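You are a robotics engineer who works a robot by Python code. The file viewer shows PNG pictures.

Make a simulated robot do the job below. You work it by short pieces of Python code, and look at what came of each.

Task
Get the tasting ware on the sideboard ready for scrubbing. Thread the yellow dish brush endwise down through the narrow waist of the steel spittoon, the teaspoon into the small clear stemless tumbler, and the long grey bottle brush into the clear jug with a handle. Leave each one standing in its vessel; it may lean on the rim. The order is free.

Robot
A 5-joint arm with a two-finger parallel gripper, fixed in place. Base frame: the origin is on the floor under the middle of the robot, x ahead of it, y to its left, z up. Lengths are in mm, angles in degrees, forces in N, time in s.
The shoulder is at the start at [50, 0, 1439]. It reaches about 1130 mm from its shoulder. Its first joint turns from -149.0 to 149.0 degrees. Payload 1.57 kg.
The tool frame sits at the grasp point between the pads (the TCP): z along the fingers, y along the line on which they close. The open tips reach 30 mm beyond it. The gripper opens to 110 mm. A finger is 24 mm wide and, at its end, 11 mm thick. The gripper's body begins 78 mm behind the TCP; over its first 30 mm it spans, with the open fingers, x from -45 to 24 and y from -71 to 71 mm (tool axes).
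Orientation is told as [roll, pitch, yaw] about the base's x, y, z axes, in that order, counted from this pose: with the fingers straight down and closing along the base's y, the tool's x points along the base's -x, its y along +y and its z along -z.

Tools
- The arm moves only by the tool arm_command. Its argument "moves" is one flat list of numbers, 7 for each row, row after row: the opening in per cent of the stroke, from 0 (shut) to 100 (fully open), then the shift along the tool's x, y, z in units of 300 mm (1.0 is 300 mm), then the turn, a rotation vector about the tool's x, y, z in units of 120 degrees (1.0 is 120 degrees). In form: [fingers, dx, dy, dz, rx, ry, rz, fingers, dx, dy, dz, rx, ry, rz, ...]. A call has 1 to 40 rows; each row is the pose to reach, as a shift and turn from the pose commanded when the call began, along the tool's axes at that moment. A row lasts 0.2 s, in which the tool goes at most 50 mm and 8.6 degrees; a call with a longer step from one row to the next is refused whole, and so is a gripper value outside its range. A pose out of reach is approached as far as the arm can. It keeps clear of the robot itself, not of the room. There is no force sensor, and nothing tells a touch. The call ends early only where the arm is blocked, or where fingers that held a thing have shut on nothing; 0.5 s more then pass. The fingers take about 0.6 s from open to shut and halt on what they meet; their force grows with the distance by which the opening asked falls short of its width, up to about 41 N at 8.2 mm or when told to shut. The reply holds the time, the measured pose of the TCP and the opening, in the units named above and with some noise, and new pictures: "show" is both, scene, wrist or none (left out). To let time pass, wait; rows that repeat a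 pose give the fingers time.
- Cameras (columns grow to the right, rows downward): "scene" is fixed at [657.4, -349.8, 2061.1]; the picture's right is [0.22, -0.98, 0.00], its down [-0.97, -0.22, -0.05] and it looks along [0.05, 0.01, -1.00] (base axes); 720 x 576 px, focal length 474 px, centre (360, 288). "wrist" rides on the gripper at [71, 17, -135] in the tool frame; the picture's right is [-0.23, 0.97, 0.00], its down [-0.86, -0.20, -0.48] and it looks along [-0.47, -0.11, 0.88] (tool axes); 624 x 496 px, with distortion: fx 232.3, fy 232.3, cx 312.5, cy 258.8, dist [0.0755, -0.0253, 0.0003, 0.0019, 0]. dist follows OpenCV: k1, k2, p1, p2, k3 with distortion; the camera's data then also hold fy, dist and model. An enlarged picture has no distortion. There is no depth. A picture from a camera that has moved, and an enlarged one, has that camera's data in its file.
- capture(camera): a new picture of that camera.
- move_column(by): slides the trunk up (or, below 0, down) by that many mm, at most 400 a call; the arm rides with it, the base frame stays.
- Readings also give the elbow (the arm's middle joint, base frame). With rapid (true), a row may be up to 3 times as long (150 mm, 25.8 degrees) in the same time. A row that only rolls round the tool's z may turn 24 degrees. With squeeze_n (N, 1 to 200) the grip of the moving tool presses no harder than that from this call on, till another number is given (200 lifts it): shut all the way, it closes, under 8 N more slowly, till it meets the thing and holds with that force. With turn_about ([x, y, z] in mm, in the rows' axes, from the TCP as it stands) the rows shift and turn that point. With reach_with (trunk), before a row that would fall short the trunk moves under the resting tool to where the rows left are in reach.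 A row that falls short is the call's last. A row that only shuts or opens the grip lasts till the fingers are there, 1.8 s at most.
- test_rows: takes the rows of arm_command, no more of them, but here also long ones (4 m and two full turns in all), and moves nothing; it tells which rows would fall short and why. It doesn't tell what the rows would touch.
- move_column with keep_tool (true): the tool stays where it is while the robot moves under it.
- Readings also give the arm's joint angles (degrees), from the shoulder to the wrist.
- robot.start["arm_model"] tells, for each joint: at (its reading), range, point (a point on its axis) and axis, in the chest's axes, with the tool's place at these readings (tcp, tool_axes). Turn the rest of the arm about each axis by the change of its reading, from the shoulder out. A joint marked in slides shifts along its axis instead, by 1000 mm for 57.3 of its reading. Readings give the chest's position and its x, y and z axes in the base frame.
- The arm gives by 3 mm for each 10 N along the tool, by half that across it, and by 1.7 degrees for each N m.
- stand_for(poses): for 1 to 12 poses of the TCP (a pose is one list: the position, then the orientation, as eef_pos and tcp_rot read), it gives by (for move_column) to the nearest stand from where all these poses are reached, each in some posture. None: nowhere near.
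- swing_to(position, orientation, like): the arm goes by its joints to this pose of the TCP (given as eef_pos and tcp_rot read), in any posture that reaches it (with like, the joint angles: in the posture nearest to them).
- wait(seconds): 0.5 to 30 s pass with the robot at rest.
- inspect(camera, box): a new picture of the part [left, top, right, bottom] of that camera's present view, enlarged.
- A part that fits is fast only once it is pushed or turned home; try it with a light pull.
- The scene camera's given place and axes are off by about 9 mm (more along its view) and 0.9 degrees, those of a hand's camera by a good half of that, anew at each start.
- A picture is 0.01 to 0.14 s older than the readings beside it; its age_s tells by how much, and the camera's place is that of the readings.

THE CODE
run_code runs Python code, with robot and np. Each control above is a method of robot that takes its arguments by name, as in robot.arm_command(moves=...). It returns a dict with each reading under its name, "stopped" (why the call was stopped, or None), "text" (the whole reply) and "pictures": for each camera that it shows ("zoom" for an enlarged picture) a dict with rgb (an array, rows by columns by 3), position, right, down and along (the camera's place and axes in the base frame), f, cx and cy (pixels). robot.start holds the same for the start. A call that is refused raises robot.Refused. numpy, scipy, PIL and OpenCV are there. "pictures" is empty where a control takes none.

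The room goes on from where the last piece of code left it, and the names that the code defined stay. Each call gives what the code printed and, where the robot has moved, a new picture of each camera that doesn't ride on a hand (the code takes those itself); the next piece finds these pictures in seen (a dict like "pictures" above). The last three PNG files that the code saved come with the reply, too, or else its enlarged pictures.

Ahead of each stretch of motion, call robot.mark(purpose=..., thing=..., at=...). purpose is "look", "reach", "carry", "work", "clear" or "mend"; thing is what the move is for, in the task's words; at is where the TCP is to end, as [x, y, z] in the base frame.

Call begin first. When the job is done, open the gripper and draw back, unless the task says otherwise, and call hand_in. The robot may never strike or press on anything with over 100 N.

Request:
begin()

```text
The code runs in /workdir/runs/start0.
time_s: 0.0
eef_pos: [657.8, -173.2, 1200.8]
tcp_rot: [0.0, 0.0, 0.1]
opening: 110.2
joint angles: [15.9, 0.0, 0.0, 6.4, 0.0, -90.0, -15.9]
elbow: [564.1, -145.4, 1438.5]
trunk travel left (down, up): [-934.0, 36.0]
chest position: [-0.4, -0.2, 1437.7]
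chest axes: [[1.0, 0.0, -0.0001], [0.0, 1.0, 0.0], [0.0001, 0.0, 1.0]]
at 0 s; pictures: scene
```

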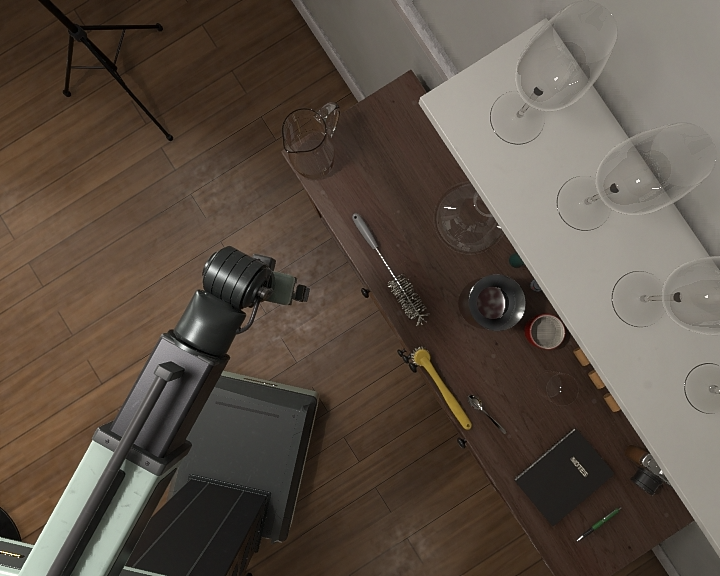

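```python
import json
print({k:v for k,v in robot.start.items() if k not in('pictures','text')})
print(robot.start['text'])
for k,p in robot.start['pictures'].items():
    print(k,{a:b for a,b in p.items() if a!='rgb'})
from PIL import Image
w=robot.capture(camera='wrist')
print({a:b for a,b in w['pictures']['wrist'].items() if a!='rgb'})
Image.fromarray(w['pictures']['wrist']['rgb']).save('w0.png')
z=robot.inspect(camera='scene',box=[380,240,640,448])
Image.fromarray(z['pictures']['zoom']['rgb']).save('z0.png')
print({a:b for a,b in z['pictures']['zoom'].items() if a!='rgb'})
z=robot.inspect(camera='scene',box=[260,70,520,278])
Image.fromarray(z['pictures']['zoom']['rgb']).save('z1.png')
```

```text
{'stopped': None, 'time_s': 0.0, 'eef_pos': [657.8, -173.2, 1200.8], 'tcp_rot': [0.0, 0.0, 0.1], 'opening': 110.2, 'joint angles': [15.9, 0.0, 0.0, 6.4, 0.0, -90.0, -15.9], 'elbow': [564.1, -145.4, 1438.5], 'trunk travel left (down, up)': [-934.0, 36.0], 'chest position': [-0.4, -0.2, 1437.7], 'chest axes': [[1.0, 0.0, -0.0001], [0.0, 1.0, 0.0], [0.0001, 0.0, 1.0]], 'arm_model': {'at': [15.87, 0.01, 0.0, 6.43, 0.0, -90.0, -15.87], 'range': [[-147.0, 147.0], [0.0, 0.0], [0.0, 0.0], [0.0, 22.0], [-164.0, 164.0], [-115.0, 115.0], [-172.0, 172.0]], 'point': [[49.9, 0.0, -109.8], [49.9, 0.0, 0.2], [434.7, -109.4, 0.2], [561.8, -145.6, 0.2], [561.8, -145.6, 0.2], [658.0, -172.9, 0.2], [658.0, -172.9, -64.8]], 'axis': [[0.0001, 0.0, -1.0], [0.0, 0.0, 0.0], [0.0, 0.0, 0.0], [0.9619, -0.2735, 0.0001], [0.9619, -0.2735, 0.0001], [-0.2735, -0.9619, 0.0], [0.0, 0.0, -1.0]], 'slides': [False, False, False, True, False, False, False], 'tcp': [658.0, -172.9, -237.8], 'tool_axes': [[-1.0, 0.0001, 0.0], [0.0001, 1.0, 0.0], [0.0, 0.0, -1.0]]}}
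time_s: 0.0
eef_pos: [657.8, -173.2, 1200.8]
tcp_rot: [0.0, 0.0, 0.1]
opening: 110.2
joint angles: [15.9, 0.0, 0.0, 6.4, 0.0, -90.0, -15.9]
elbow: [564.1, -145.4, 1438.5]
trunk travel left (down, up): [-934.0, 36.0]
chest position: [-0.4, -0.2, 1437.7]
chest axes: [[1.0, 0.0, -0.0001], [0.0, 1.0, 0.0], [0.0001, 0.0, 1.0]]
scene {'position': array([ 657.4, -349.8, 2061.1]), 'right': array([ 0.2189, -0.9757,  0.    ]), 'down': array([-0.9744, -0.2186, -0.0516]), 'along': array([ 0.0503,  0.0113, -0.9987]), 'f': 474.3, 'cx': 360.0, 'cy': 288.0, 'age_s': 0.013}
wrist {'position': array([ 585.7, -155.7, 1336.8]), 'right': array([ 2.271e-01,  9.739e-01, -6.000e-04]), 'down': array([ 0.8548, -0.1991,  0.4792]), 'along': array([ 0.4665, -0.1093, -0.8777]), 'f': 232.3, 'cx': 312.5, 'cy': 258.8, 'fy': 232.3, 'dist': array([ 0.0755, -0.0253,  0.0003,  0.0019,  0.    ]), 'model': 'radial', 'age_s': 0.032}
{'position': array([ 585.7, -155.7, 1336.8]), 'right': array([ 2.271e-01,  9.739e-01, -6.000e-04]), 'down': array([ 0.8548, -0.1991,  0.4792]), 'along': array([ 0.4665, -0.1093, -0.8777]), 'f': 232.3, 'cx': 312.5, 'cy': 258.8, 'fy': 232.3, 'dist': array([ 0.0755, -0.0253,  0.0003,  0.0019,  0.    ]), 'model': 'radial', 'age_s': 0.032}
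{'position': array([ 657.4, -349.8, 2061.1]), 'right': array([ 0.2189, -0.9757,  0.    ]), 'down': array([-0.9744, -0.2186, -0.0516]), 'along': array([ 0.0503,  0.0113, -0.9987]), 'f': 1313.5, 'cx': -55.4, 'cy': 132.9, 'age_s': 0.013}
at 0 s; pictures: w0.png, z0.png, z1.png
```

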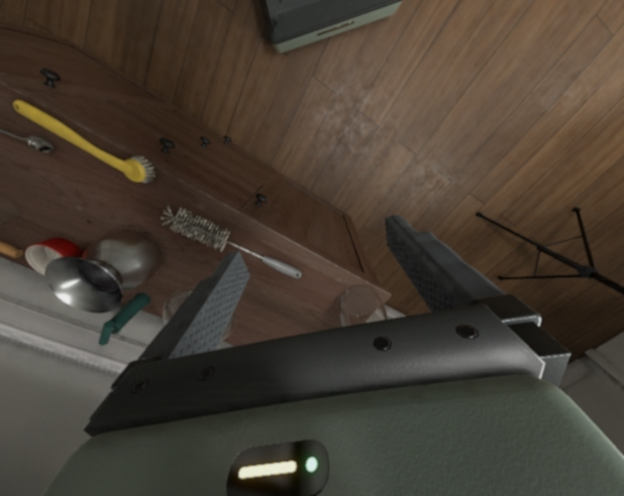

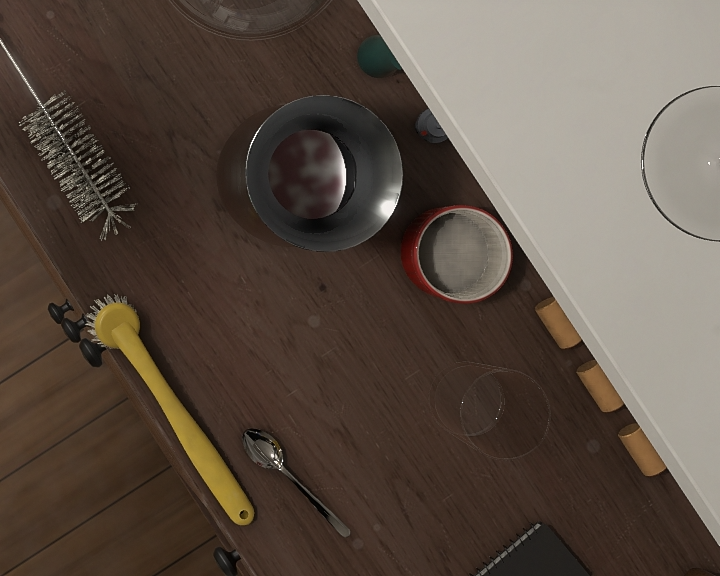

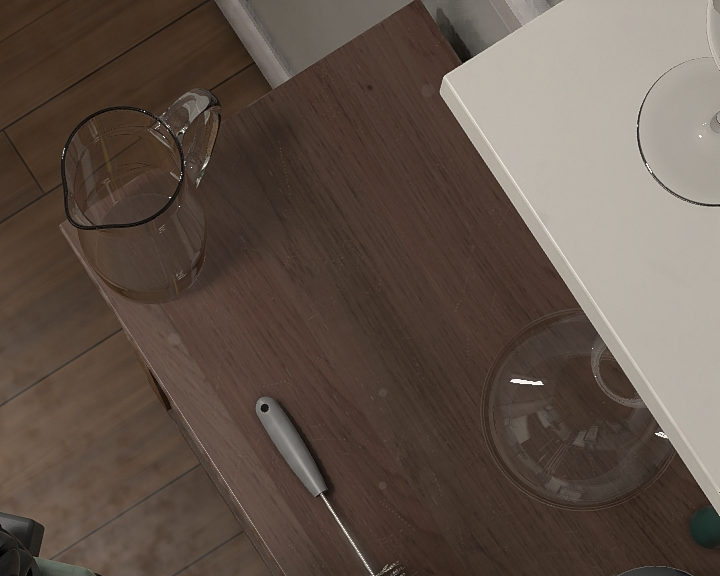

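```python
import cv2
from scipy.spatial.transform import Rotation as Rot
np.set_printoptions(precision=1,suppress=True)
def zoom(cam,box,name):
    z=robot.inspect(camera=cam,box=box)['pictures']['zoom']
    Image.fromarray(z['rgb']).save(name+'.png'); return z
def ray(p,u,v):
    if 'dist' in p:
        K=np.array([[p['f'],0,p['cx']],[0,p.get('fy',p['f']),p['cy']],[0,0,1]])
        x,y=cv2.undistortPointsIter(np.array([[[u,v]]],float),K,np.array(p['dist']),None,None,(3,100,1e-9))[0,0]
    else:
        x,y=(u-p['cx'])/p['f'],(v-p['cy'])/p['f']
    d=np.array(p['right'])*x+np.array(p['down'])*y+np.array(p['along'])
    return np.array(p['position'],float),d/np.linalg.norm(d)
def onz(p,u,v,z):
    o,d=ray(p,u,v); return o+d*(z-o[2])/d[2]
def tri(*obs):
    A=np.zeros((3,3));b=np.zeros(3);R=[ray(*o) for o in obs]
    for o,d in R:
        M=np.eye(3)-np.outer(d,d);A+=M;b+=M@o
    X=np.linalg.solve(A,b)
    return X,[round(float(np.linalg.norm(np.cross(X-o,d))),1) for o,d in R]
def proj(p,X):
    X=np.atleast_2d(X)-p['position']
    c=np.stack([X@p['right'],X@p['down'],X@p['along']],1)
    if 'dist' in p:
        K=np.array([[p['f'],0,p['cx']],[0,p.get('fy',p['f']),p['cy']],[0,0,1]])
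        return cv2.projectPoints(c,np.zeros(3),np.zeros(3),K,np.array(p['dist']))[0][:,0]
    return c[:,:2]/c[:,2:]*p['f']+[p['cx'],p['cy']]
S0=robot.start['pictures']['scene'];W0=w['pictures']['wrist']
wa=zoom('wrist',[0,70,180,214],'wa')
wb=zoom('wrist',[0,200,180,344],'wb')
wc=zoom('wrist',[150,170,410,378],'wc')
print(wa['rgb'].shape)
```

```text
(497, 624, 3)
at 0 s; pictures: wa.png, wb.png, wc.png
```

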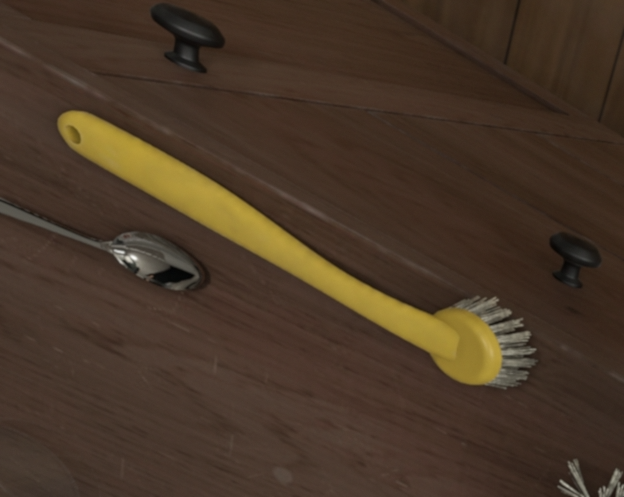

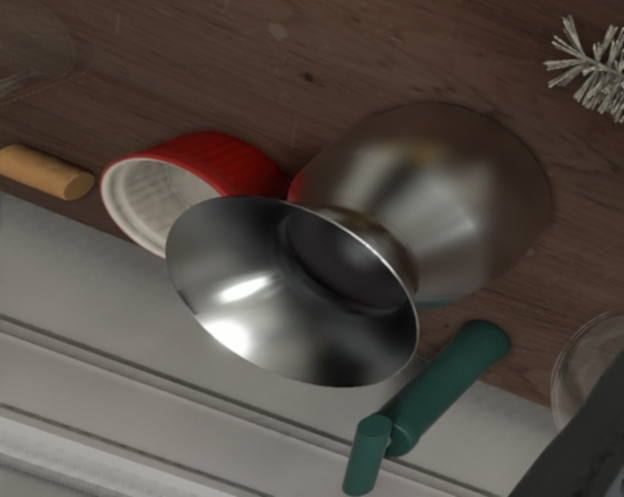

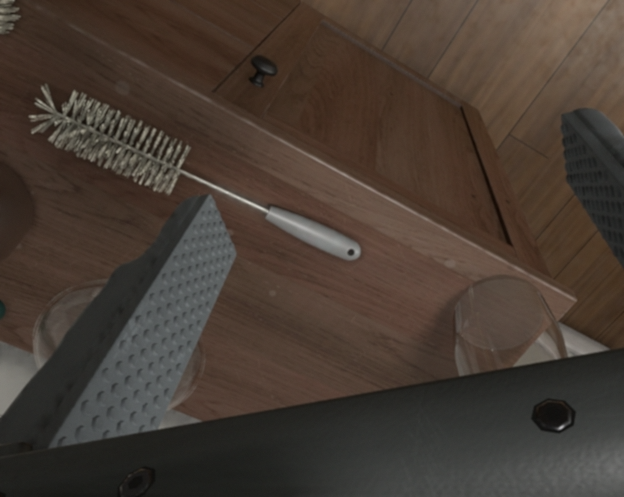

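```python
sa=zoom('scene',[395,340,515,436],'sa')
sb=zoom('scene',[450,262,570,358],'sb')
sc=zoom('scene',[320,205,480,333],'sc')
```

```text
at 0 s; pictures: sa.png, sb.png, sc.png
```

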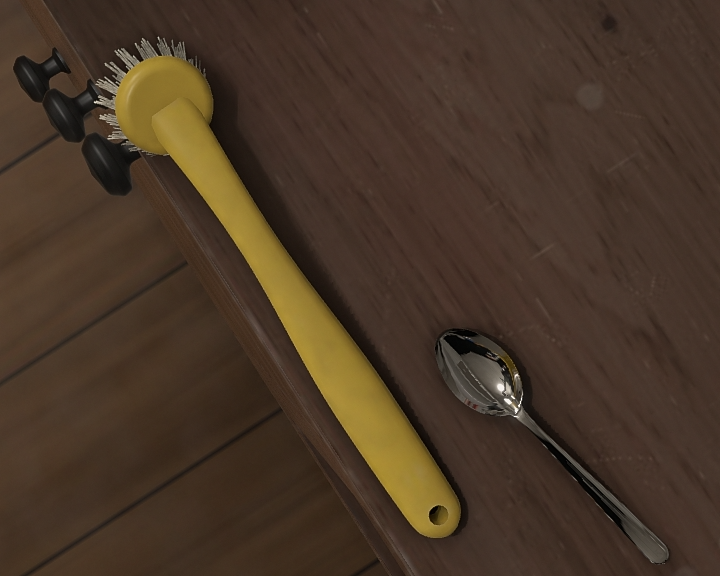

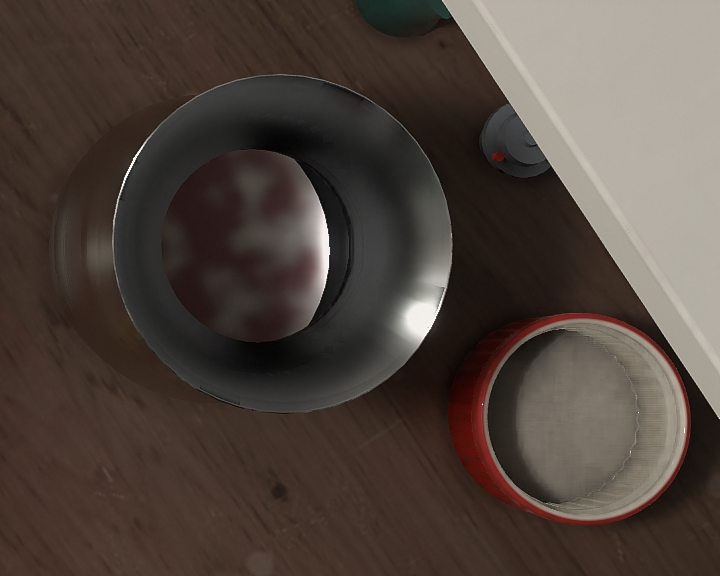

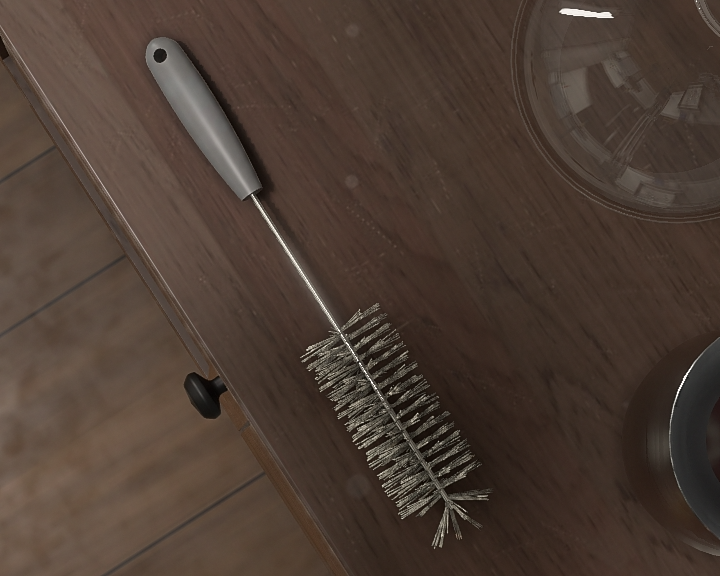

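```python
sd=zoom('scene',[255,90,375,186],'sd')
se=zoom('scene',[500,345,620,441],'se')
wd=zoom('wrist',[0,250,200,410],'wd')
```

```text
at 0 s; pictures: sd.png, se.png, wd.png
```

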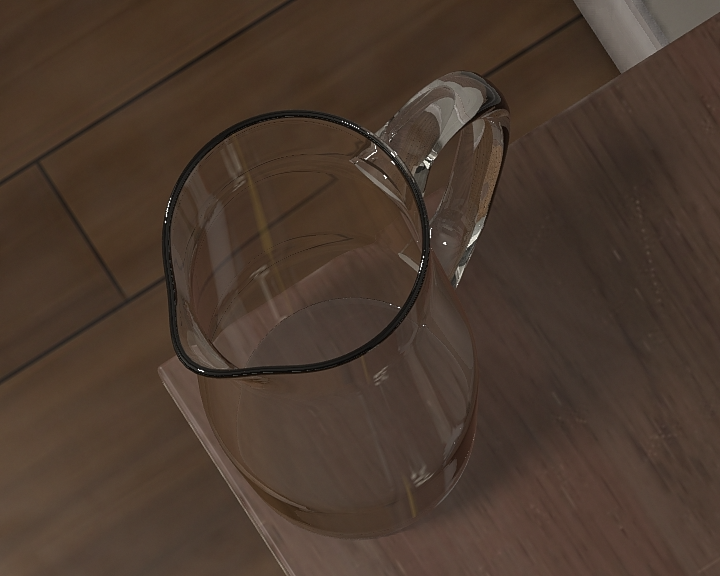

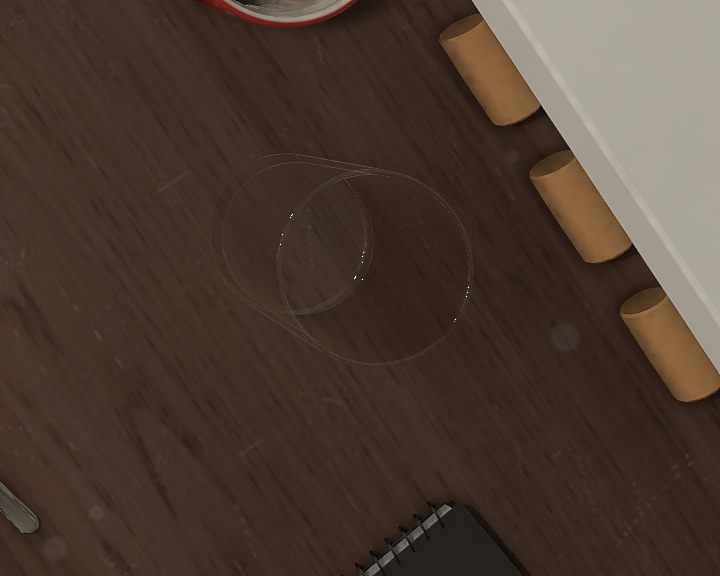

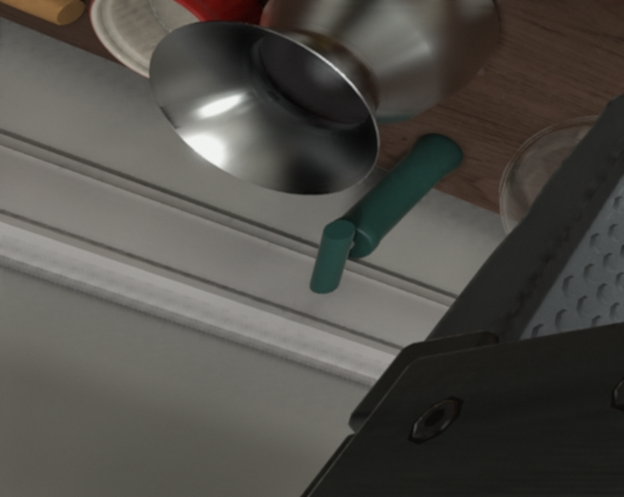

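```python
F={'yhole':[(sa,438,515),(wa,73,134)],
'yneck':[(sa,168,107),(wa,458,346)],
'spneck':[(sa,521,414),(wa,108,246)],
'ghole':[(sc,160,55),(wc,351,252)],
'gjun':[(sc,253,195),(wc,268,211)],
'gbr':[(sc,338,330),(wc,181,171)],
'gtip':[(sc,449,502),(wc,56,118)],
'spot1':[(sa,590,96),(wa,283,475)],
'knot':[(sb,279,491),(wb,308,77)],
'spot2':[(sc,358,487),(wc,122,88)],
'spot3':[(sc,351,182),(wc,272,292)],
'corner':[(sd,158,368),(wc,577,299)],
'knob':[(sc,202,395),(wc,265,66)],
'cork':[(se,461,28),(wb,79,186)],
'spit':[(sb,283,243),(wb,293,291)],
}
for k,v in F.items(): print(k,*tri(*v))
print(robot.test_rows(moves=[100,0,0,0.1,0,0,0, 100,0,0,0.2,0,0,0,100,0,0,0.3,0,0,0,100,0,0,0.6,0,0,0])['text'])
```

```text
yhole [ 428.9 -691.5  798.4] [0.5, 0.5]
yneck [ 577.6 -536.4  813.3] [0.4, 0.4]
spneck [ 479.7 -718.8  795.7] [0.0, 0.0]
ghole [ 906.7 -277.9  801. ] [5.3, 5.3]
gjun [ 837.5 -351.8  797.2] [4.1, 4.1]
gbr [ 768.6 -419.2  806.8] [3.0, 3.0]
gtip [ 683.8 -502.9  825.6] [2.8, 2.8]
spot1 [ 623.3 -722.9  784.9] [1.2, 1.2]
knot [ 656.9 -724.5  785.1] [1.3, 1.3]
spot2 [ 680.5 -453.9  778.4] [1.7, 1.7]
spot3 [ 864.2 -374.7  883.1] [38.5, 38.5]
corner [1037.3  -37.6  795.4] [8.3, 8.3]
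knob [ 721.8 -349.7  619.7] [3.1, 3.1]
cork [ 689.4 -930.6  799.3] [2.3, 2.3]
spit [ 751.3 -661.2  938.9] [0.2, 0.2]
would fall short: row 1, 2, 3, 4 (row 1: the arm can't take that pose from this posture; short by 29.0 mm and 0.0 degrees; no clear posture reaches the last pose from here; with reach_with the robot looks for a place from which the rows are in reach)
at 0 s; pictures: scene
```

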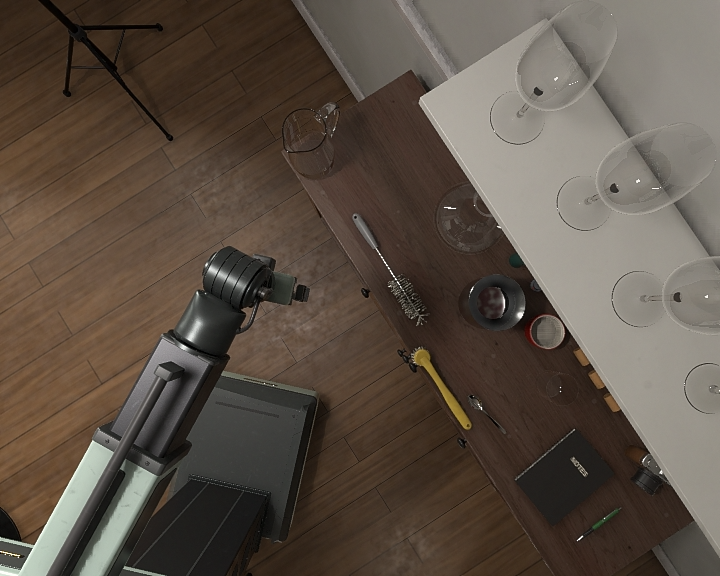

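```python
def Rx(a): return Rot.from_euler('x',a,degrees=True).as_matrix()
def Ry(a): return Rot.from_euler('y',a,degrees=True).as_matrix()
def Rz(a): return Rot.from_euler('z',a,degrees=True).as_matrix()
RD=np.diag([-1.,1,-1]); R00=np.array([[0,0,1],[0,1,0],[-1,0,0.]])
LT=238.0
def rpy2R(r): return Rot.from_euler('xyz',r,degrees=True).as_matrix()@RD
def R2rpy(R): return Rot.from_matrix(R@RD).as_euler('xyz',degrees=True)
def fk(q,h):  # q=[J1,r,J5,J6,J7]; h wrist height
    W=np.array([49.9+q[1]*np.cos(np.radians(q[0])),-q[1]*np.sin(np.radians(q[0])),h])
    R=Rz(-q[0])@Rx(q[2])@Ry(-q[3])@Rx(q[4])@R00
    return W+LT*R[:,2],R
def ik(p,R):
    W=p-LT*R[:,2]; j1=-np.degrees(np.arctan2(W[1],W[0]-49.9)); r=np.hypot(W[0]-49.9,W[1])
    a,b,c=Rot.from_matrix(Rz(j1)@R@R00.T).as_euler('XYX',degrees=True)
    return np.array([j1,r,a,-b,c]),W[2]
def qread(r):
    j=r['joint angles']; return np.array([j[0],632.2+(j[3]-6.43)*1000/57.3,j[4],j[5],j[6]])
print(ik(np.array(robot.start['eef_pos']),rpy2R(robot.start['tcp_rot'])),qread(robot.start))
def tiles(cam,x0,y0,x1,y1,wd_):
    W_,H_=(720,576) if cam=='scene' else (624,496)
    h_=round(wd_*H_/W_); out=[]
    nx=int(np.ceil((x1-x0-wd_)/(wd_*0.93)))+1; ny=int(np.ceil((y1-y0-h_)/(h_*0.93)))+1
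    for y in np.linspace(y0,y1-h_,ny).round():
        for x in np.linspace(x0,x1-wd_,nx).round():
            out.append(robot.inspect(camera=cam,box=[int(x),int(y),int(x+wd_),int(y+h_)])['pictures']['zoom'])
    return out
import time
t=time.time()
ST0=tiles('scene',270,60,700,576,180)
WT0=tiles('wrist',0,0,420,370,208)
print(time.time()-t,len(ST0),len(WT0))
c=robot.capture(camera='wrist'); print(c.keys()); print(c['text'])
for p in WT0[:3]: print({a:(np.round(b,4).tolist()) for a,b in p.items() if a!='rgb'})
```

```text
(array([ 15.9, 632.1,   0. , -90. , -16. ]), np.float64(1438.8)) [ 15.9 631.7   0.  -90.  -15.9]
17.24140238761902 12 9
dict_keys(['stopped', 'text', 'taken', 'pictures'])
taken
{'position': [585.7, -155.7, 1336.8], 'right': [0.2271, 0.9739, -0.0006], 'down': [0.8548, -0.1991, 0.4792], 'along': [0.4665, -0.1093, -0.8777], 'f': 650.1, 'cx': 903.2, 'cy': 746.2, 'age_s': 0.032}
{'position': [585.7, -155.7, 1336.8], 'right': [0.2271, 0.9739, -0.0006], 'down': [0.8548, -0.1991, 0.4792], 'along': [0.4665, -0.1093, -0.8777], 'f': 726.0, 'cx': 619.6, 'cy': 774.4, 'age_s': 0.032}
{'position': [585.7, -155.7, 1336.8], 'right': [0.2271, 0.9739, -0.0006], 'down': [0.8548, -0.1991, 0.4792], 'along': [0.4665, -0.1093, -0.8777], 'f': 713.1, 'cx': 302.5, 'cy': 766.2, 'age_s': 0.032}
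at 0 s; pictures: 034_zoom.png, 035_zoom.png, 036_zoom.png
```

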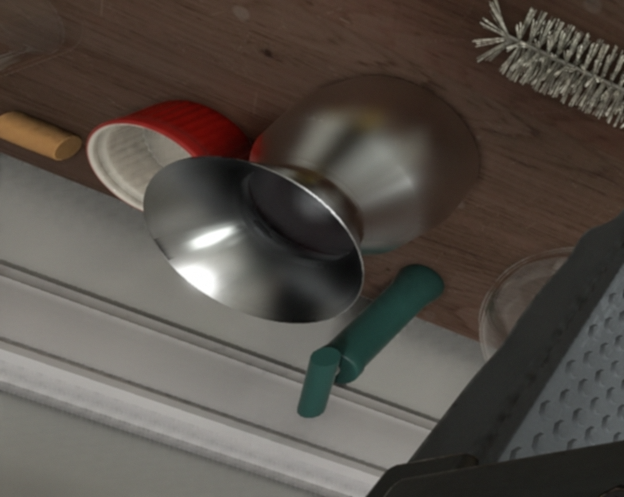

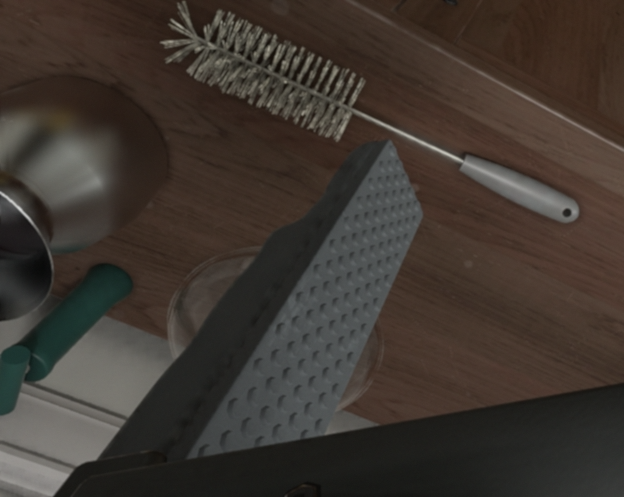

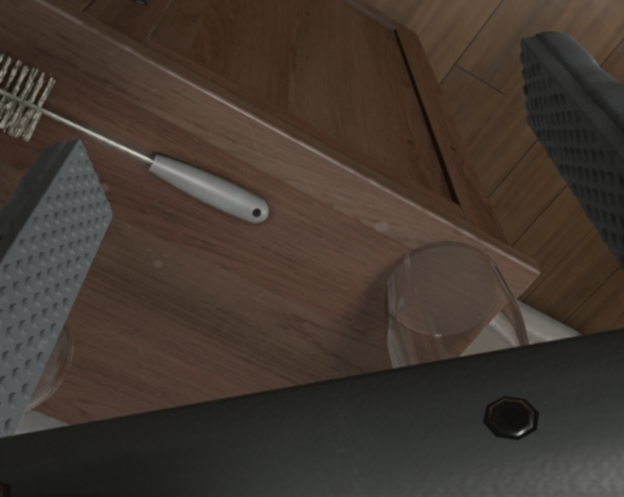

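```python
T_=np.array([1,1,0])/np.sqrt(2); N_=np.array([1,-1,0])/np.sqrt(2); UP=np.array([0,0,1.])
# ortho map: columns along -T (robot's right), rows along -N
TMAX,NMAX,RES=780.,1230.,1.0
def grid(z,res=RES):
    t=TMAX-np.arange(int(1400/res))*res; n=NMAX-np.arange(int(520/res))*res
    tt,nn=np.meshgrid(t,n)
    return tt[...,None]*T_+nn[...,None]*N_+z*UP
def ortho(tl,z,res=RES):
    G=grid(z,res); out=np.zeros(G.shape,np.uint8); best=np.zeros(G.shape[:2])
    for p in tl:
        X=G-p['position']; d=X@p['along']; d=np.where(d>1,d,1e-6)
        u=(X@p['right'])/d*p['f']+p['cx']-0.5; v=(X@p['down'])/d*p['f']+p['cy']-0.5
        H_,W_=p['rgb'].shape[:2]
        m=np.minimum(np.minimum(u,W_-1-u),np.minimum(v,H_-1-v))
        im=cv2.remap(p['rgb'],np.clip(u,-9,9999).astype('f4'),np.clip(v,-9,9999).astype('f4'),cv2.INTER_LINEAR)
        k=m>best; out[k]=im[k]; best[k]=m[k]
    return out
oS=ortho(ST0,787); oW=ortho(WT0,787)
Image.fromarray(np.clip(np.vstack([oS,oW])*1.6,0,255).astype('u1')).save('o.png')
P0=np.array(robot.start['eef_pos']);R0=rpy2R(robot.start['tcp_rot'])
def ontool(p,u,v,P,R,axis,val):
    o,d=ray(p,u,v); o=R.T@(o-P); d=R.T@d; return o+d*(val-o[axis])/d[axis]
for uv,y in [((79,139),-55),((112,213),-55),((521,39),55),((525,123),55)]:
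    print(ontool(WT0[8],*uv,P0,R0,1,y),ontool(WT0[8],*uv,P0,R0,2,30))
print(R0.T@(W0['position']-P0),np.round(R0.T@np.array([W0['right'],W0['down'],W0['along']]).T,4).tolist())
```

```text
[  7.6 -55.   22.1] [  4.3 -58.6  30. ]
[-15.3 -55.   22.6] [-19.4 -58.4  30. ]
[ 8.1 55.  23.1] [ 5.3 56.6 30. ]
[-16.1  55.   26.9] [-17.8  55.7  30. ]
[  72.1   17.6 -136. ] [[-0.2288, -0.8545, -0.4663], [0.9735, -0.2006, -0.1101], [0.0006, -0.4792, 0.8777]]
at 0 s; pictures: o.png
```

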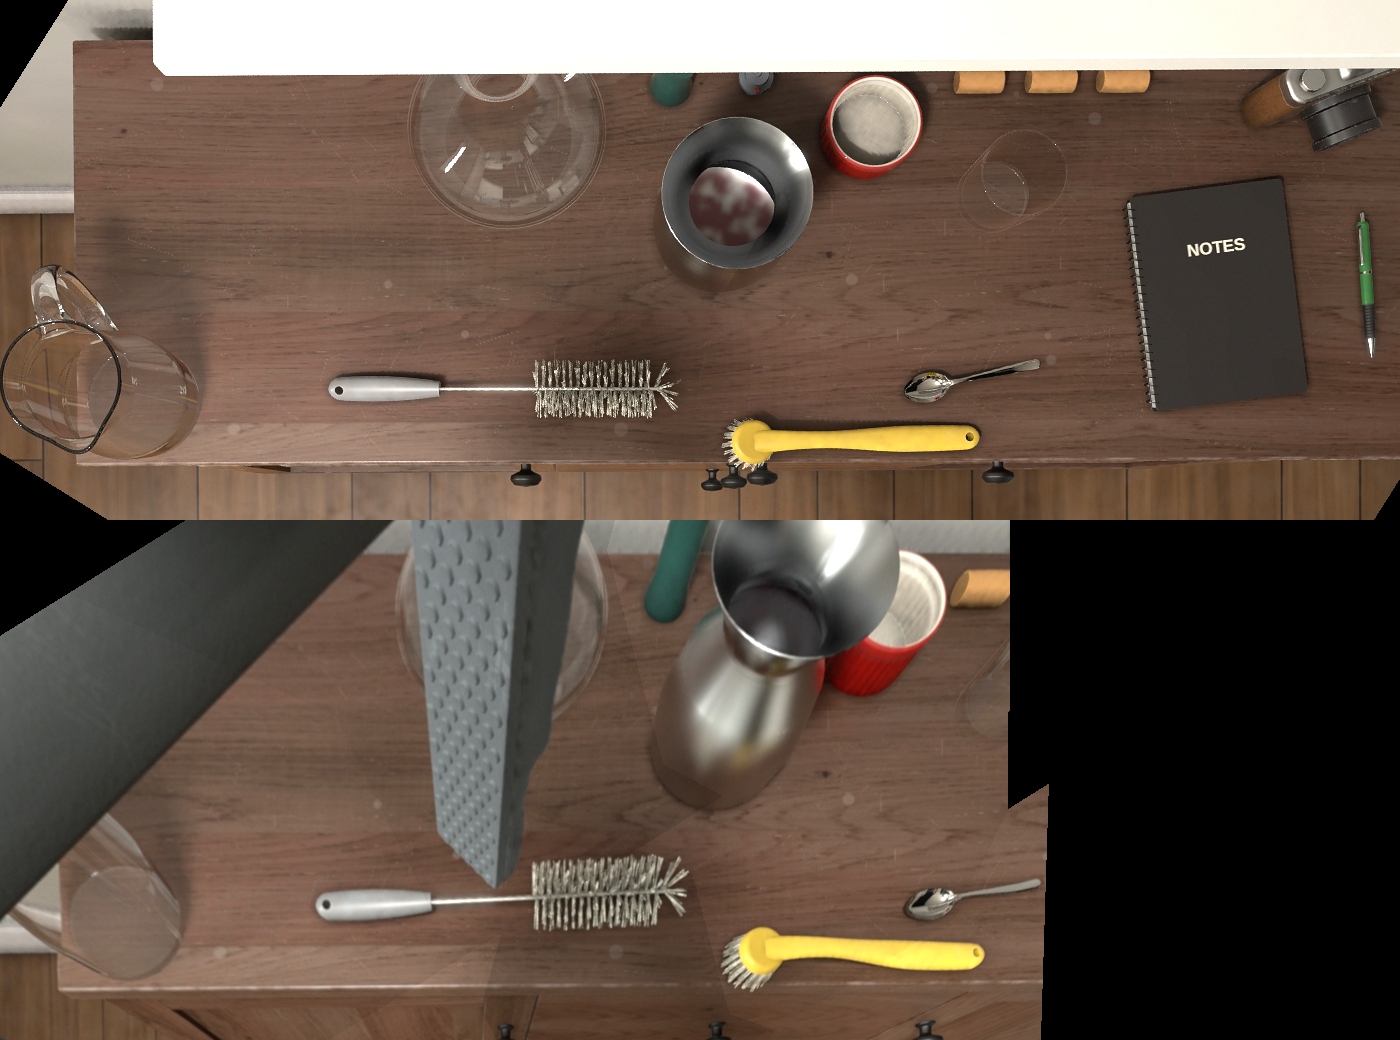

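```python
VIEWS=[dict(name='v0',P=P0,R=R0,tl=WT0,full=W0,rd=robot.start)]
def show(r):
    print({k:r[k] for k in ('stopped','time_s','eef_pos','tcp_rot','opening','joint angles','chest position','trunk travel left (down, up)') if k in r})
def snap(name,r,box=(0,0,624,370),wd_=208):
    full=robot.capture(camera='wrist')['pictures']['wrist']
    v=dict(name=name,P=np.array(r['eef_pos']),R=rpy2R(r['tcp_rot']),tl=tiles('wrist',*box,wd_),full=full,rd={k:r[k] for k in r if k!='pictures'})
    VIEWS.append(v); Image.fromarray(full['rgb']).resize((1248,992),Image.BICUBIC).save(name+'.png'); return v
robot.mark(purpose='reach',thing='long grey bottle brush',at=[885,-308,820])
r=robot.move_column(by=-240); show(r)
v=snap('v1',r)
print(v['R'].T@(v['full']['position']-v['P']))
g=zoom('scene',[170,220,350,364],'g')
```

```text
{'stopped': None, 'time_s': 3.1, 'eef_pos': [658.0, -172.9, 960.9], 'tcp_rot': [0.0, 0.0, 0.1], 'opening': 110.2, 'joint angles': [15.9, 0.0, 0.0, 6.5, 0.0, -90.0, -15.9], 'chest position': [-0.3, 0.0, 1198.7], 'trunk travel left (down, up)': [-694.0, 276.0]}
[  71.2   15.9 -136.8]
at 3 s; pictures: scene, v1.png, g.png
```

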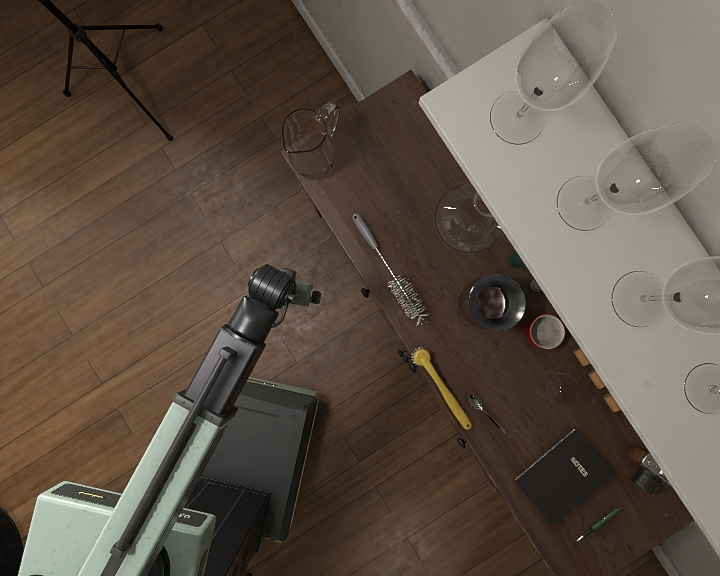

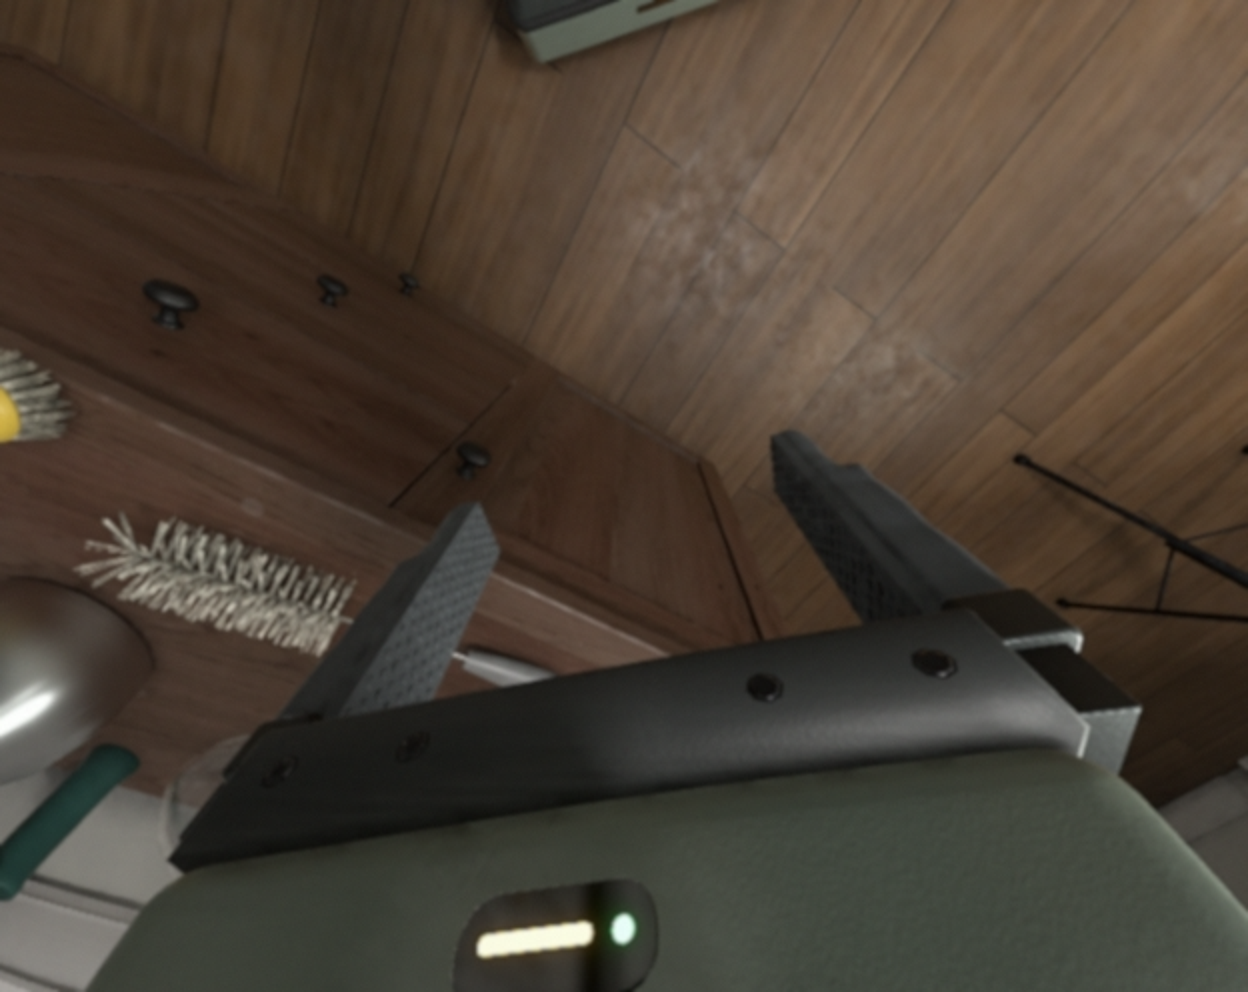

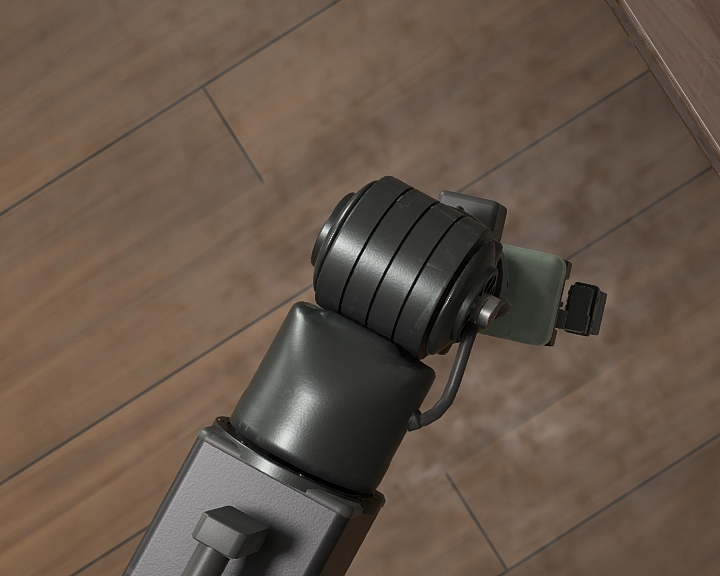

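```python
def rotv(ax,deg): return Rot.from_rotvec(np.array(ax,float)/np.linalg.norm(ax)*np.radians(deg)).as_matrix()
def tn(t,n,z): return t*T_+n*N_+z*UP
def totn(p): p=np.asarray(p); return np.stack([p@T_,p@N_,p@UP],-1)
def ang(A,B): return np.degrees(Rot.from_matrix(A.T@B).magnitude())
def timepath(f,vmax=42.,wmax=7.8,ramp=3,nmin=3):
    """f(s)->(P,R); rows with eased start and end"""
    ss=np.linspace(0,1,401); L=[f(s) for s in ss]
    c=np.r_[0,np.cumsum([max(np.linalg.norm(L[i+1][0]-L[i][0])/vmax,ang(L[i][1],L[i+1][1])/wmax,1e-9) for i in range(400)])]
    n=nmin
    while True:
        k=np.arange(n)+0.5; v=np.sin(np.pi/2*np.minimum(1,np.minimum(k,n-k)/ramp))
        if v.sum()>=c[-1]: break
        n+=1
    u=np.cumsum(v)/v.sum()
    return [f(s) for s in np.interp(u*c[-1],c,ss)],u
def mkrows(poses,ops):
    m=[]
    for (P,R),o in zip(poses,ops):
        m+=[float(o)]+list(Rc.T@(P-Pc)/300)+list(np.degrees(Rot.from_matrix(Rc.T@R).as_rotvec())/120)
    return [float(x) for x in m]
def go(poses,ops,**kw):
    global Pc,Rc,OP
    if np.isscalar(ops): ops=[ops]*len(poses)
    r=robot.arm_command(moves=mkrows(poses,ops),**kw); Pc,Rc=poses[-1]; Pc=Pc.copy(); OP=ops[-1]
    show(r); print('err',np.array(r['eef_pos'])-Pc,round(ang(rpy2R(r['tcp_rot']),Rc),2))
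    if r['stopped']: print(r['text'])
    return r
def col(by):
    global Pc
    r=robot.move_column(by=float(by)); Pc=Pc+by*UP; show(r); print('err',np.array(r['eef_pos'])-Pc,round(ang(rpy2R(r['tcp_rot']),Rc),2))
    if r['stopped']: print(r['text'])
    return r
def test(poses,ops=50):
    if np.isscalar(ops): ops=[ops]*len(poses)
    print(len(poses),robot.test_rows(moves=mkrows(poses,ops))['text'])
Pc=np.array([658.0,-172.9,960.7]);Rc=RD.copy();OP=100
Rg=rotv(T_,5)@np.array([T_,N_,-UP]).T@Ry(-15)
print(totn(Rg[:,2])*100)
Pg=tn(405,845,797)-20*Rg[:,2]
qg,hg=ik(Pg,Rg); q0,h0=ik(Pc,Rc); print(qg,hg,q0,h0)
poses,u=timepath(lambda s:fk(q0+(qg-q0)*s,h0))
test(poses)
print(totn(poses[-1][0]))
```

```text
[-25.9  -8.4 -96.2]
[  17.3  939.   -11.2 -101.2  115.9] 1045.260548219957 [ 15.9 632.2   0.  -90.  -15.9] 1198.7
20 would fall short: row 17, 18, 19, 20 (row 17: joint 2 at its end (1 is at the shoulder); short by 7.0 mm and 4.0 degrees; no clear posture reaches the last pose from here; with reach_with the robot looks for a place from which the rows are in reach)
[410.2 846.7 969.7]
at 3 s; pictures: scene
```

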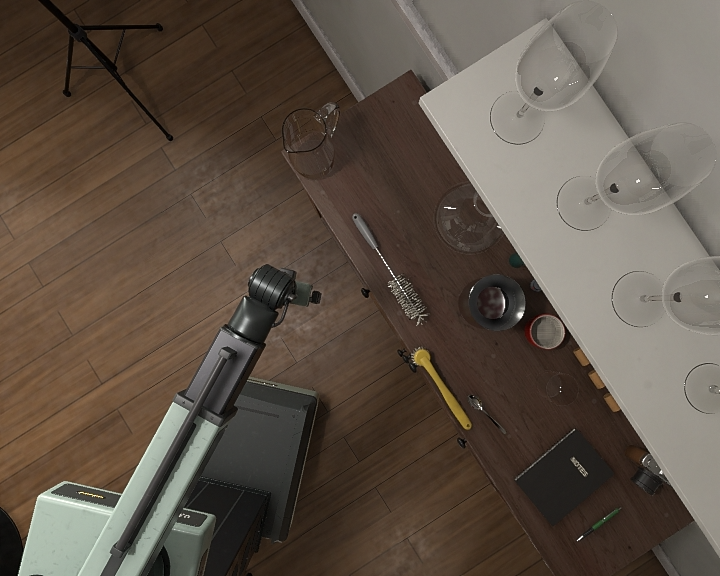

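```python
Rg=rotv(T_,-5)@np.array([T_,N_,-UP]).T@Ry(-11)
print(totn(Rg[:,2])*100)
Pg=tn(405,845,797)-20*Rg[:,2]
qg,hg=ik(Pg,Rg); q0,h0=ik(Pc,Rc); print(qg,hg,q0,h0)
poses,u=timepath(lambda s:fk(q0+(qg-q0)*s,h0))
test(poses)
print(totn(poses[-1][0]))
```

```text
[-19.1   8.6 -97.8]
[ 17.  892.1 -12.  -90.8 118.4] 1049.2960832785504 [ 15.9 632.2   0.  -90.  -15.9] 1198.7
20 every row is in reach
[408.8 843.3 966. ]
at 3 s; pictures: scene
```

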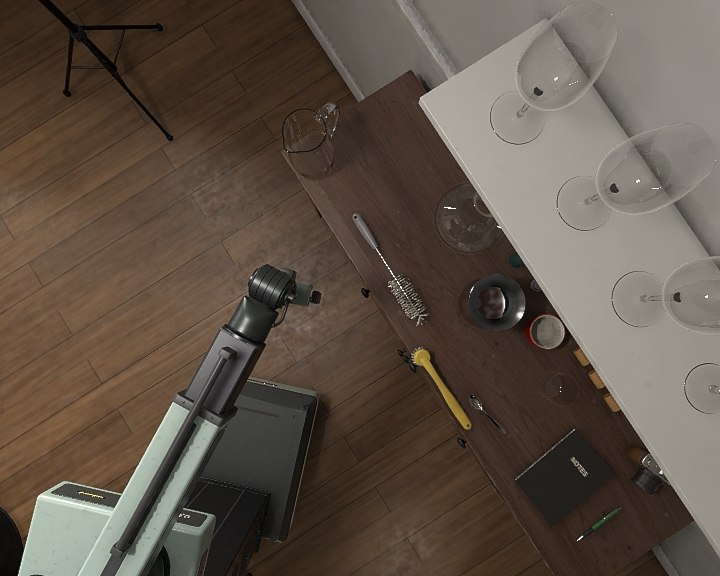

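```python
r=go(poses,[52]*len(poses))
v=snap('v2',r)
g=zoom('scene',[260,110,440,254],'g')
```

```text
{'stopped': None, 'time_s': 7.5, 'eef_pos': [885.5, -305.3, 965.5], 'tcp_rot': [4.9, -11.0, -136.0], 'opening': 56.9, 'joint angles': [16.9, 0.0, 0.0, 21.4, -12.0, -91.0, 118.5], 'chest position': [-0.2, 0.0, 1198.3], 'trunk travel left (down, up)': [-694.0, 276.0]}
err [ 0.1  1.9 -0.5] 0.21
at 7 s; pictures: scene, v2.png, g.png
```

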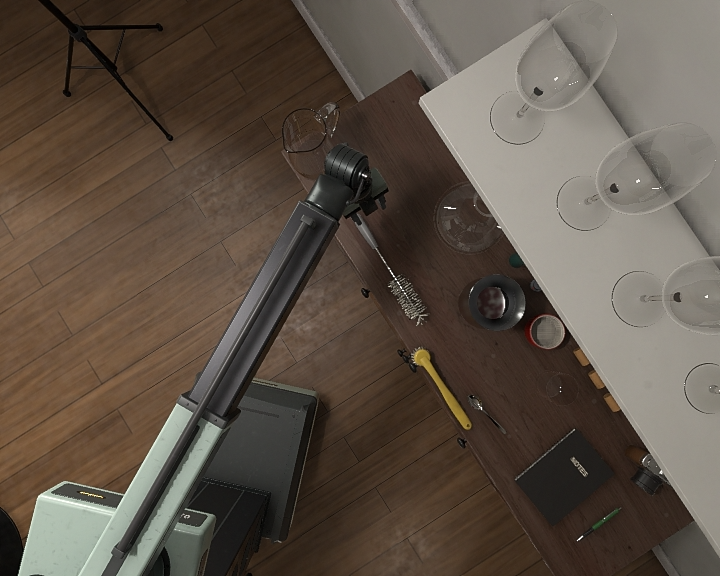

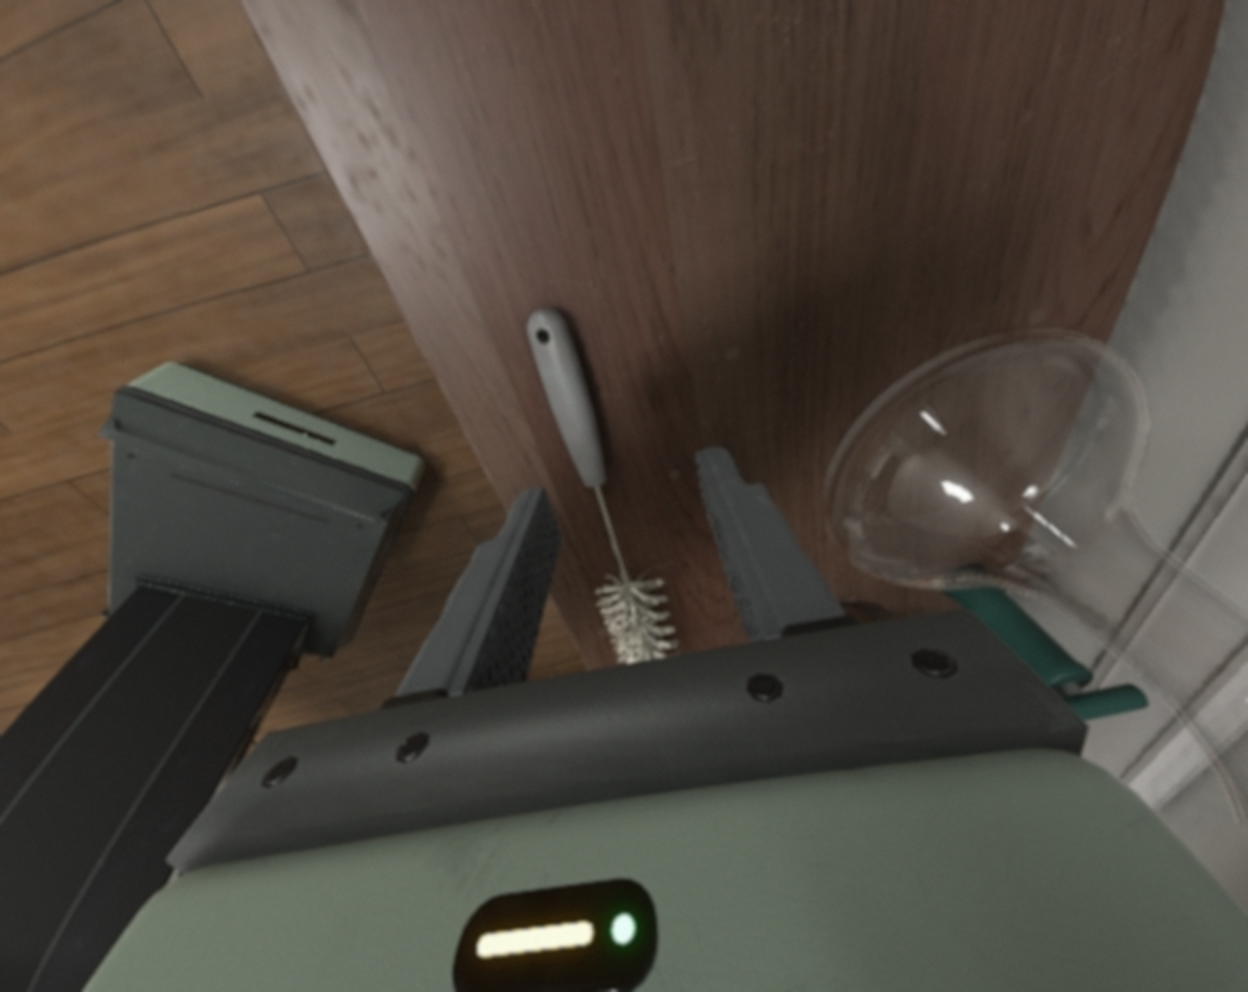

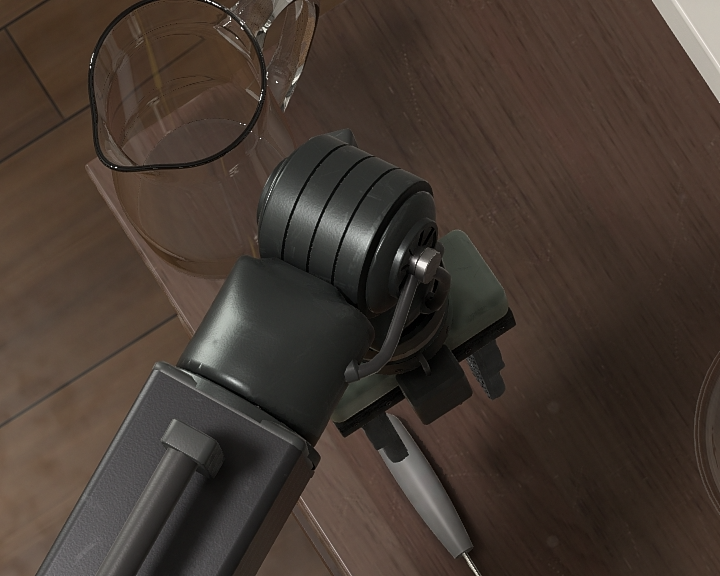

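```python
STF=tiles('scene',0,0,480,576,240)
from scipy.optimize import least_squares
for v in VIEWS: print(v['R'].T@(v['full']['position']-v['P']),np.round(v['R'].T@np.array([v['full'][k] for k in('right','down','along')]).T,4).tolist())
def orth(M): U,_,V=np.linalg.svd(M); return U@V
MP=np.array([71.,17,-135.5]); MR=orth(np.mean([v['R'].T@np.array([v['full'][k] for k in('right','down','along')]).T for v in VIEWS],0))
SP=np.array(S0['position']); SR=orth(np.array([S0[k] for k in('right','down','along')]).T)
CAL=dict(s=np.zeros(6),m=np.zeros(6),zt=787.,v={})
def rv(d): return Rot.from_rotvec(np.radians(d)).as_matrix()
def toolpose(v,cal=None):
    cal=cal or CAL; d=cal['v'].get(v['name'],np.zeros(6))
    R=rv(d[3:])@v['R']; return v['P']-LT*v['R'][:,2]+d[:3]+LT*R[:,2],R
def campose(v,cal=None):
    cal=cal or CAL
    if v is None: return SP+cal['s'][:3],SR@rv(cal['s'][3:])
    P,R=toolpose(v,cal); return P+R@(MP+cal['m'][:3]),R@MR@rv(cal['m'][3:])
def fix(p,v=None,cal=None):
    o,R=campose(v,cal); q=dict(p); q.update(position=o,right=R[:,0],down=R[:,1],along=R[:,2]); return q
def ortho2(tl,v,z,box,res):
    t=box[0]-np.arange(int((box[0]-box[1])/res))*res; n=box[2]-np.arange(int((box[2]-box[3])/res))*res
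    tt,nn=np.meshgrid(t,n); G=tt[...,None]*T_+nn[...,None]*N_+z*UP
    o,R=campose(v); C=(G-o)@R; d=np.where(C[...,2]>1,C[...,2],1e-6); xn=C[...,0]/d; yn=C[...,1]/d
    out=np.zeros(G.shape,np.uint8); best=np.zeros(G.shape[:2])
    for p in tl:
        u=xn*p['f']+p['cx']-0.5; w=yn*p['f']+p['cy']-0.5; H_,W_=p['rgb'].shape[:2]
        m=np.minimum(np.minimum(u,W_-1-u),np.minimum(w,H_-1-w))
        im=cv2.remap(p['rgb'],np.clip(u,-9,9999).astype('f4'),np.clip(w,-9,9999).astype('f4'),cv2.INTER_LINEAR)
        k=m>best; out[k]=im[k]; best[k]=m[k]
    return out,G
TB=(760,-620,1230,720); FB=(1900,-500,1100,-300)
def hp(im):
    g=np.log(im.astype('f4').mean(2)+8); h=cv2.GaussianBlur(g,(0,0),1.0)-cv2.GaussianBlur(g,(0,0),5)
    return np.clip(h,-.08,.08)
def wood(im):
    f=cv2.GaussianBlur(im.astype('f4'),(0,0),1.5); return (f[...,0]>f[...,2]*1.12)&(f[...,0]>f[...,1]*1.1)&(f[...,0]>20)&(f[...,0]<f[...,2]*2.6)
def match(A,B,G,va,vb,kind,hs=22,sr=30,step=22,thr=.6):
    a,b=hp(A),hp(B); ma,mb=wood(A),wood(B); out=[]
    oa,Ra=campose(va); ob,Rb=campose(vb); gx=G[0,1]-G[0,0]; gy=G[1,0]-G[0,0]
    for y in range(hs+sr,A.shape[0]-hs-sr,step):
        for x in range(hs+sr,A.shape[1]-hs-sr,step):
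            if ma[y-hs:y+hs+1,x-hs:x+hs+1].mean()<.97 or not mb[y,x]: continue
            c=cv2.matchTemplate(b[y-hs-sr:y+hs+sr+1,x-hs-sr:x+hs+sr+1],a[y-hs:y+hs+1,x-hs:x+hs+1],cv2.TM_CCOEFF_NORMED)
            j,i=np.unravel_index(c.argmax(),c.shape)
            if c[j,i]<thr or min(i,j)==0 or max(i,j)==2*sr: continue
            dx=i-sr+.5*(c[j,i-1]-c[j,i+1])/(c[j,i-1]-2*c[j,i]+c[j,i+1]); dy=j-sr+.5*(c[j-1,i]-c[j+1,i])/(c[j-1,i]-2*c[j,i]+c[j+1,i])
            da=(G[y,x]-oa)@Ra; db=(G[y,x]+dx*gx+dy*gy-ob)@Rb
            out.append((da/np.linalg.norm(da),db/np.linalg.norm(db),x,y,dx,dy,c[j,i]))
    return dict(va=va,vb=vb,kind=kind,m=out)
OS,G=ortho2(ST0,None,CAL['zt'],TB,1.); OF,GF=ortho2(STF,None,0,FB,2.5)
M=[];ims=[];imf=[OF]
for v in VIEWS:
    o,_=ortho2(v['tl'],v,CAL['zt'],TB,1.); m=match(OS,o,G,None,v,'t'); M.append(m)
    o=np.clip(o*1.5,0,255).astype('u1')
    for e in m['m']: cv2.line(o,(e[2],e[3]),(int(e[2]+e[4]),int(e[3]+e[5])),(0,255,0),1);cv2.circle(o,(e[2],e[3]),2,(255,255,0))
    ims.append(o)
    o,_=ortho2(v['tl'],v,0,FB,2.5); m2=match(OF,o,GF,None,v,'f'); M.append(m2)
    for e in m2['m']: cv2.line(o,(e[2],e[3]),(int(e[2]+e[4]),int(e[3]+e[5])),(0,255,0),1);cv2.circle(o,(e[2],e[3]),2,(255,255,0))
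    imf.append(o); print(v['name'],len(m['m']),len(m2['m']))
Image.fromarray(np.vstack(ims)).save('o.png');Image.fromarray(np.vstack([np.hstack(imf[:2]),np.hstack(imf[2:])])).save('of.png')
```

```text
[  72.1   17.6 -136. ] [[-0.2288, -0.8545, -0.4663], [0.9735, -0.2006, -0.1101], [0.0006, -0.4792, 0.8777]]
[  71.2   15.9 -136.8] [[-0.2299, -0.8547, -0.4652], [0.9732, -0.2019, -0.11], [0.0002, -0.478, 0.8783]]
[  69.4   16.5 -136.6] [[-0.2263, -0.8554, -0.4659], [0.9741, -0.1995, -0.1071], [-0.0013, -0.4781, 0.8783]]
v0 275 119
v1 35 327
v2 106 61
at 7 s; pictures: o.png, of.png
```

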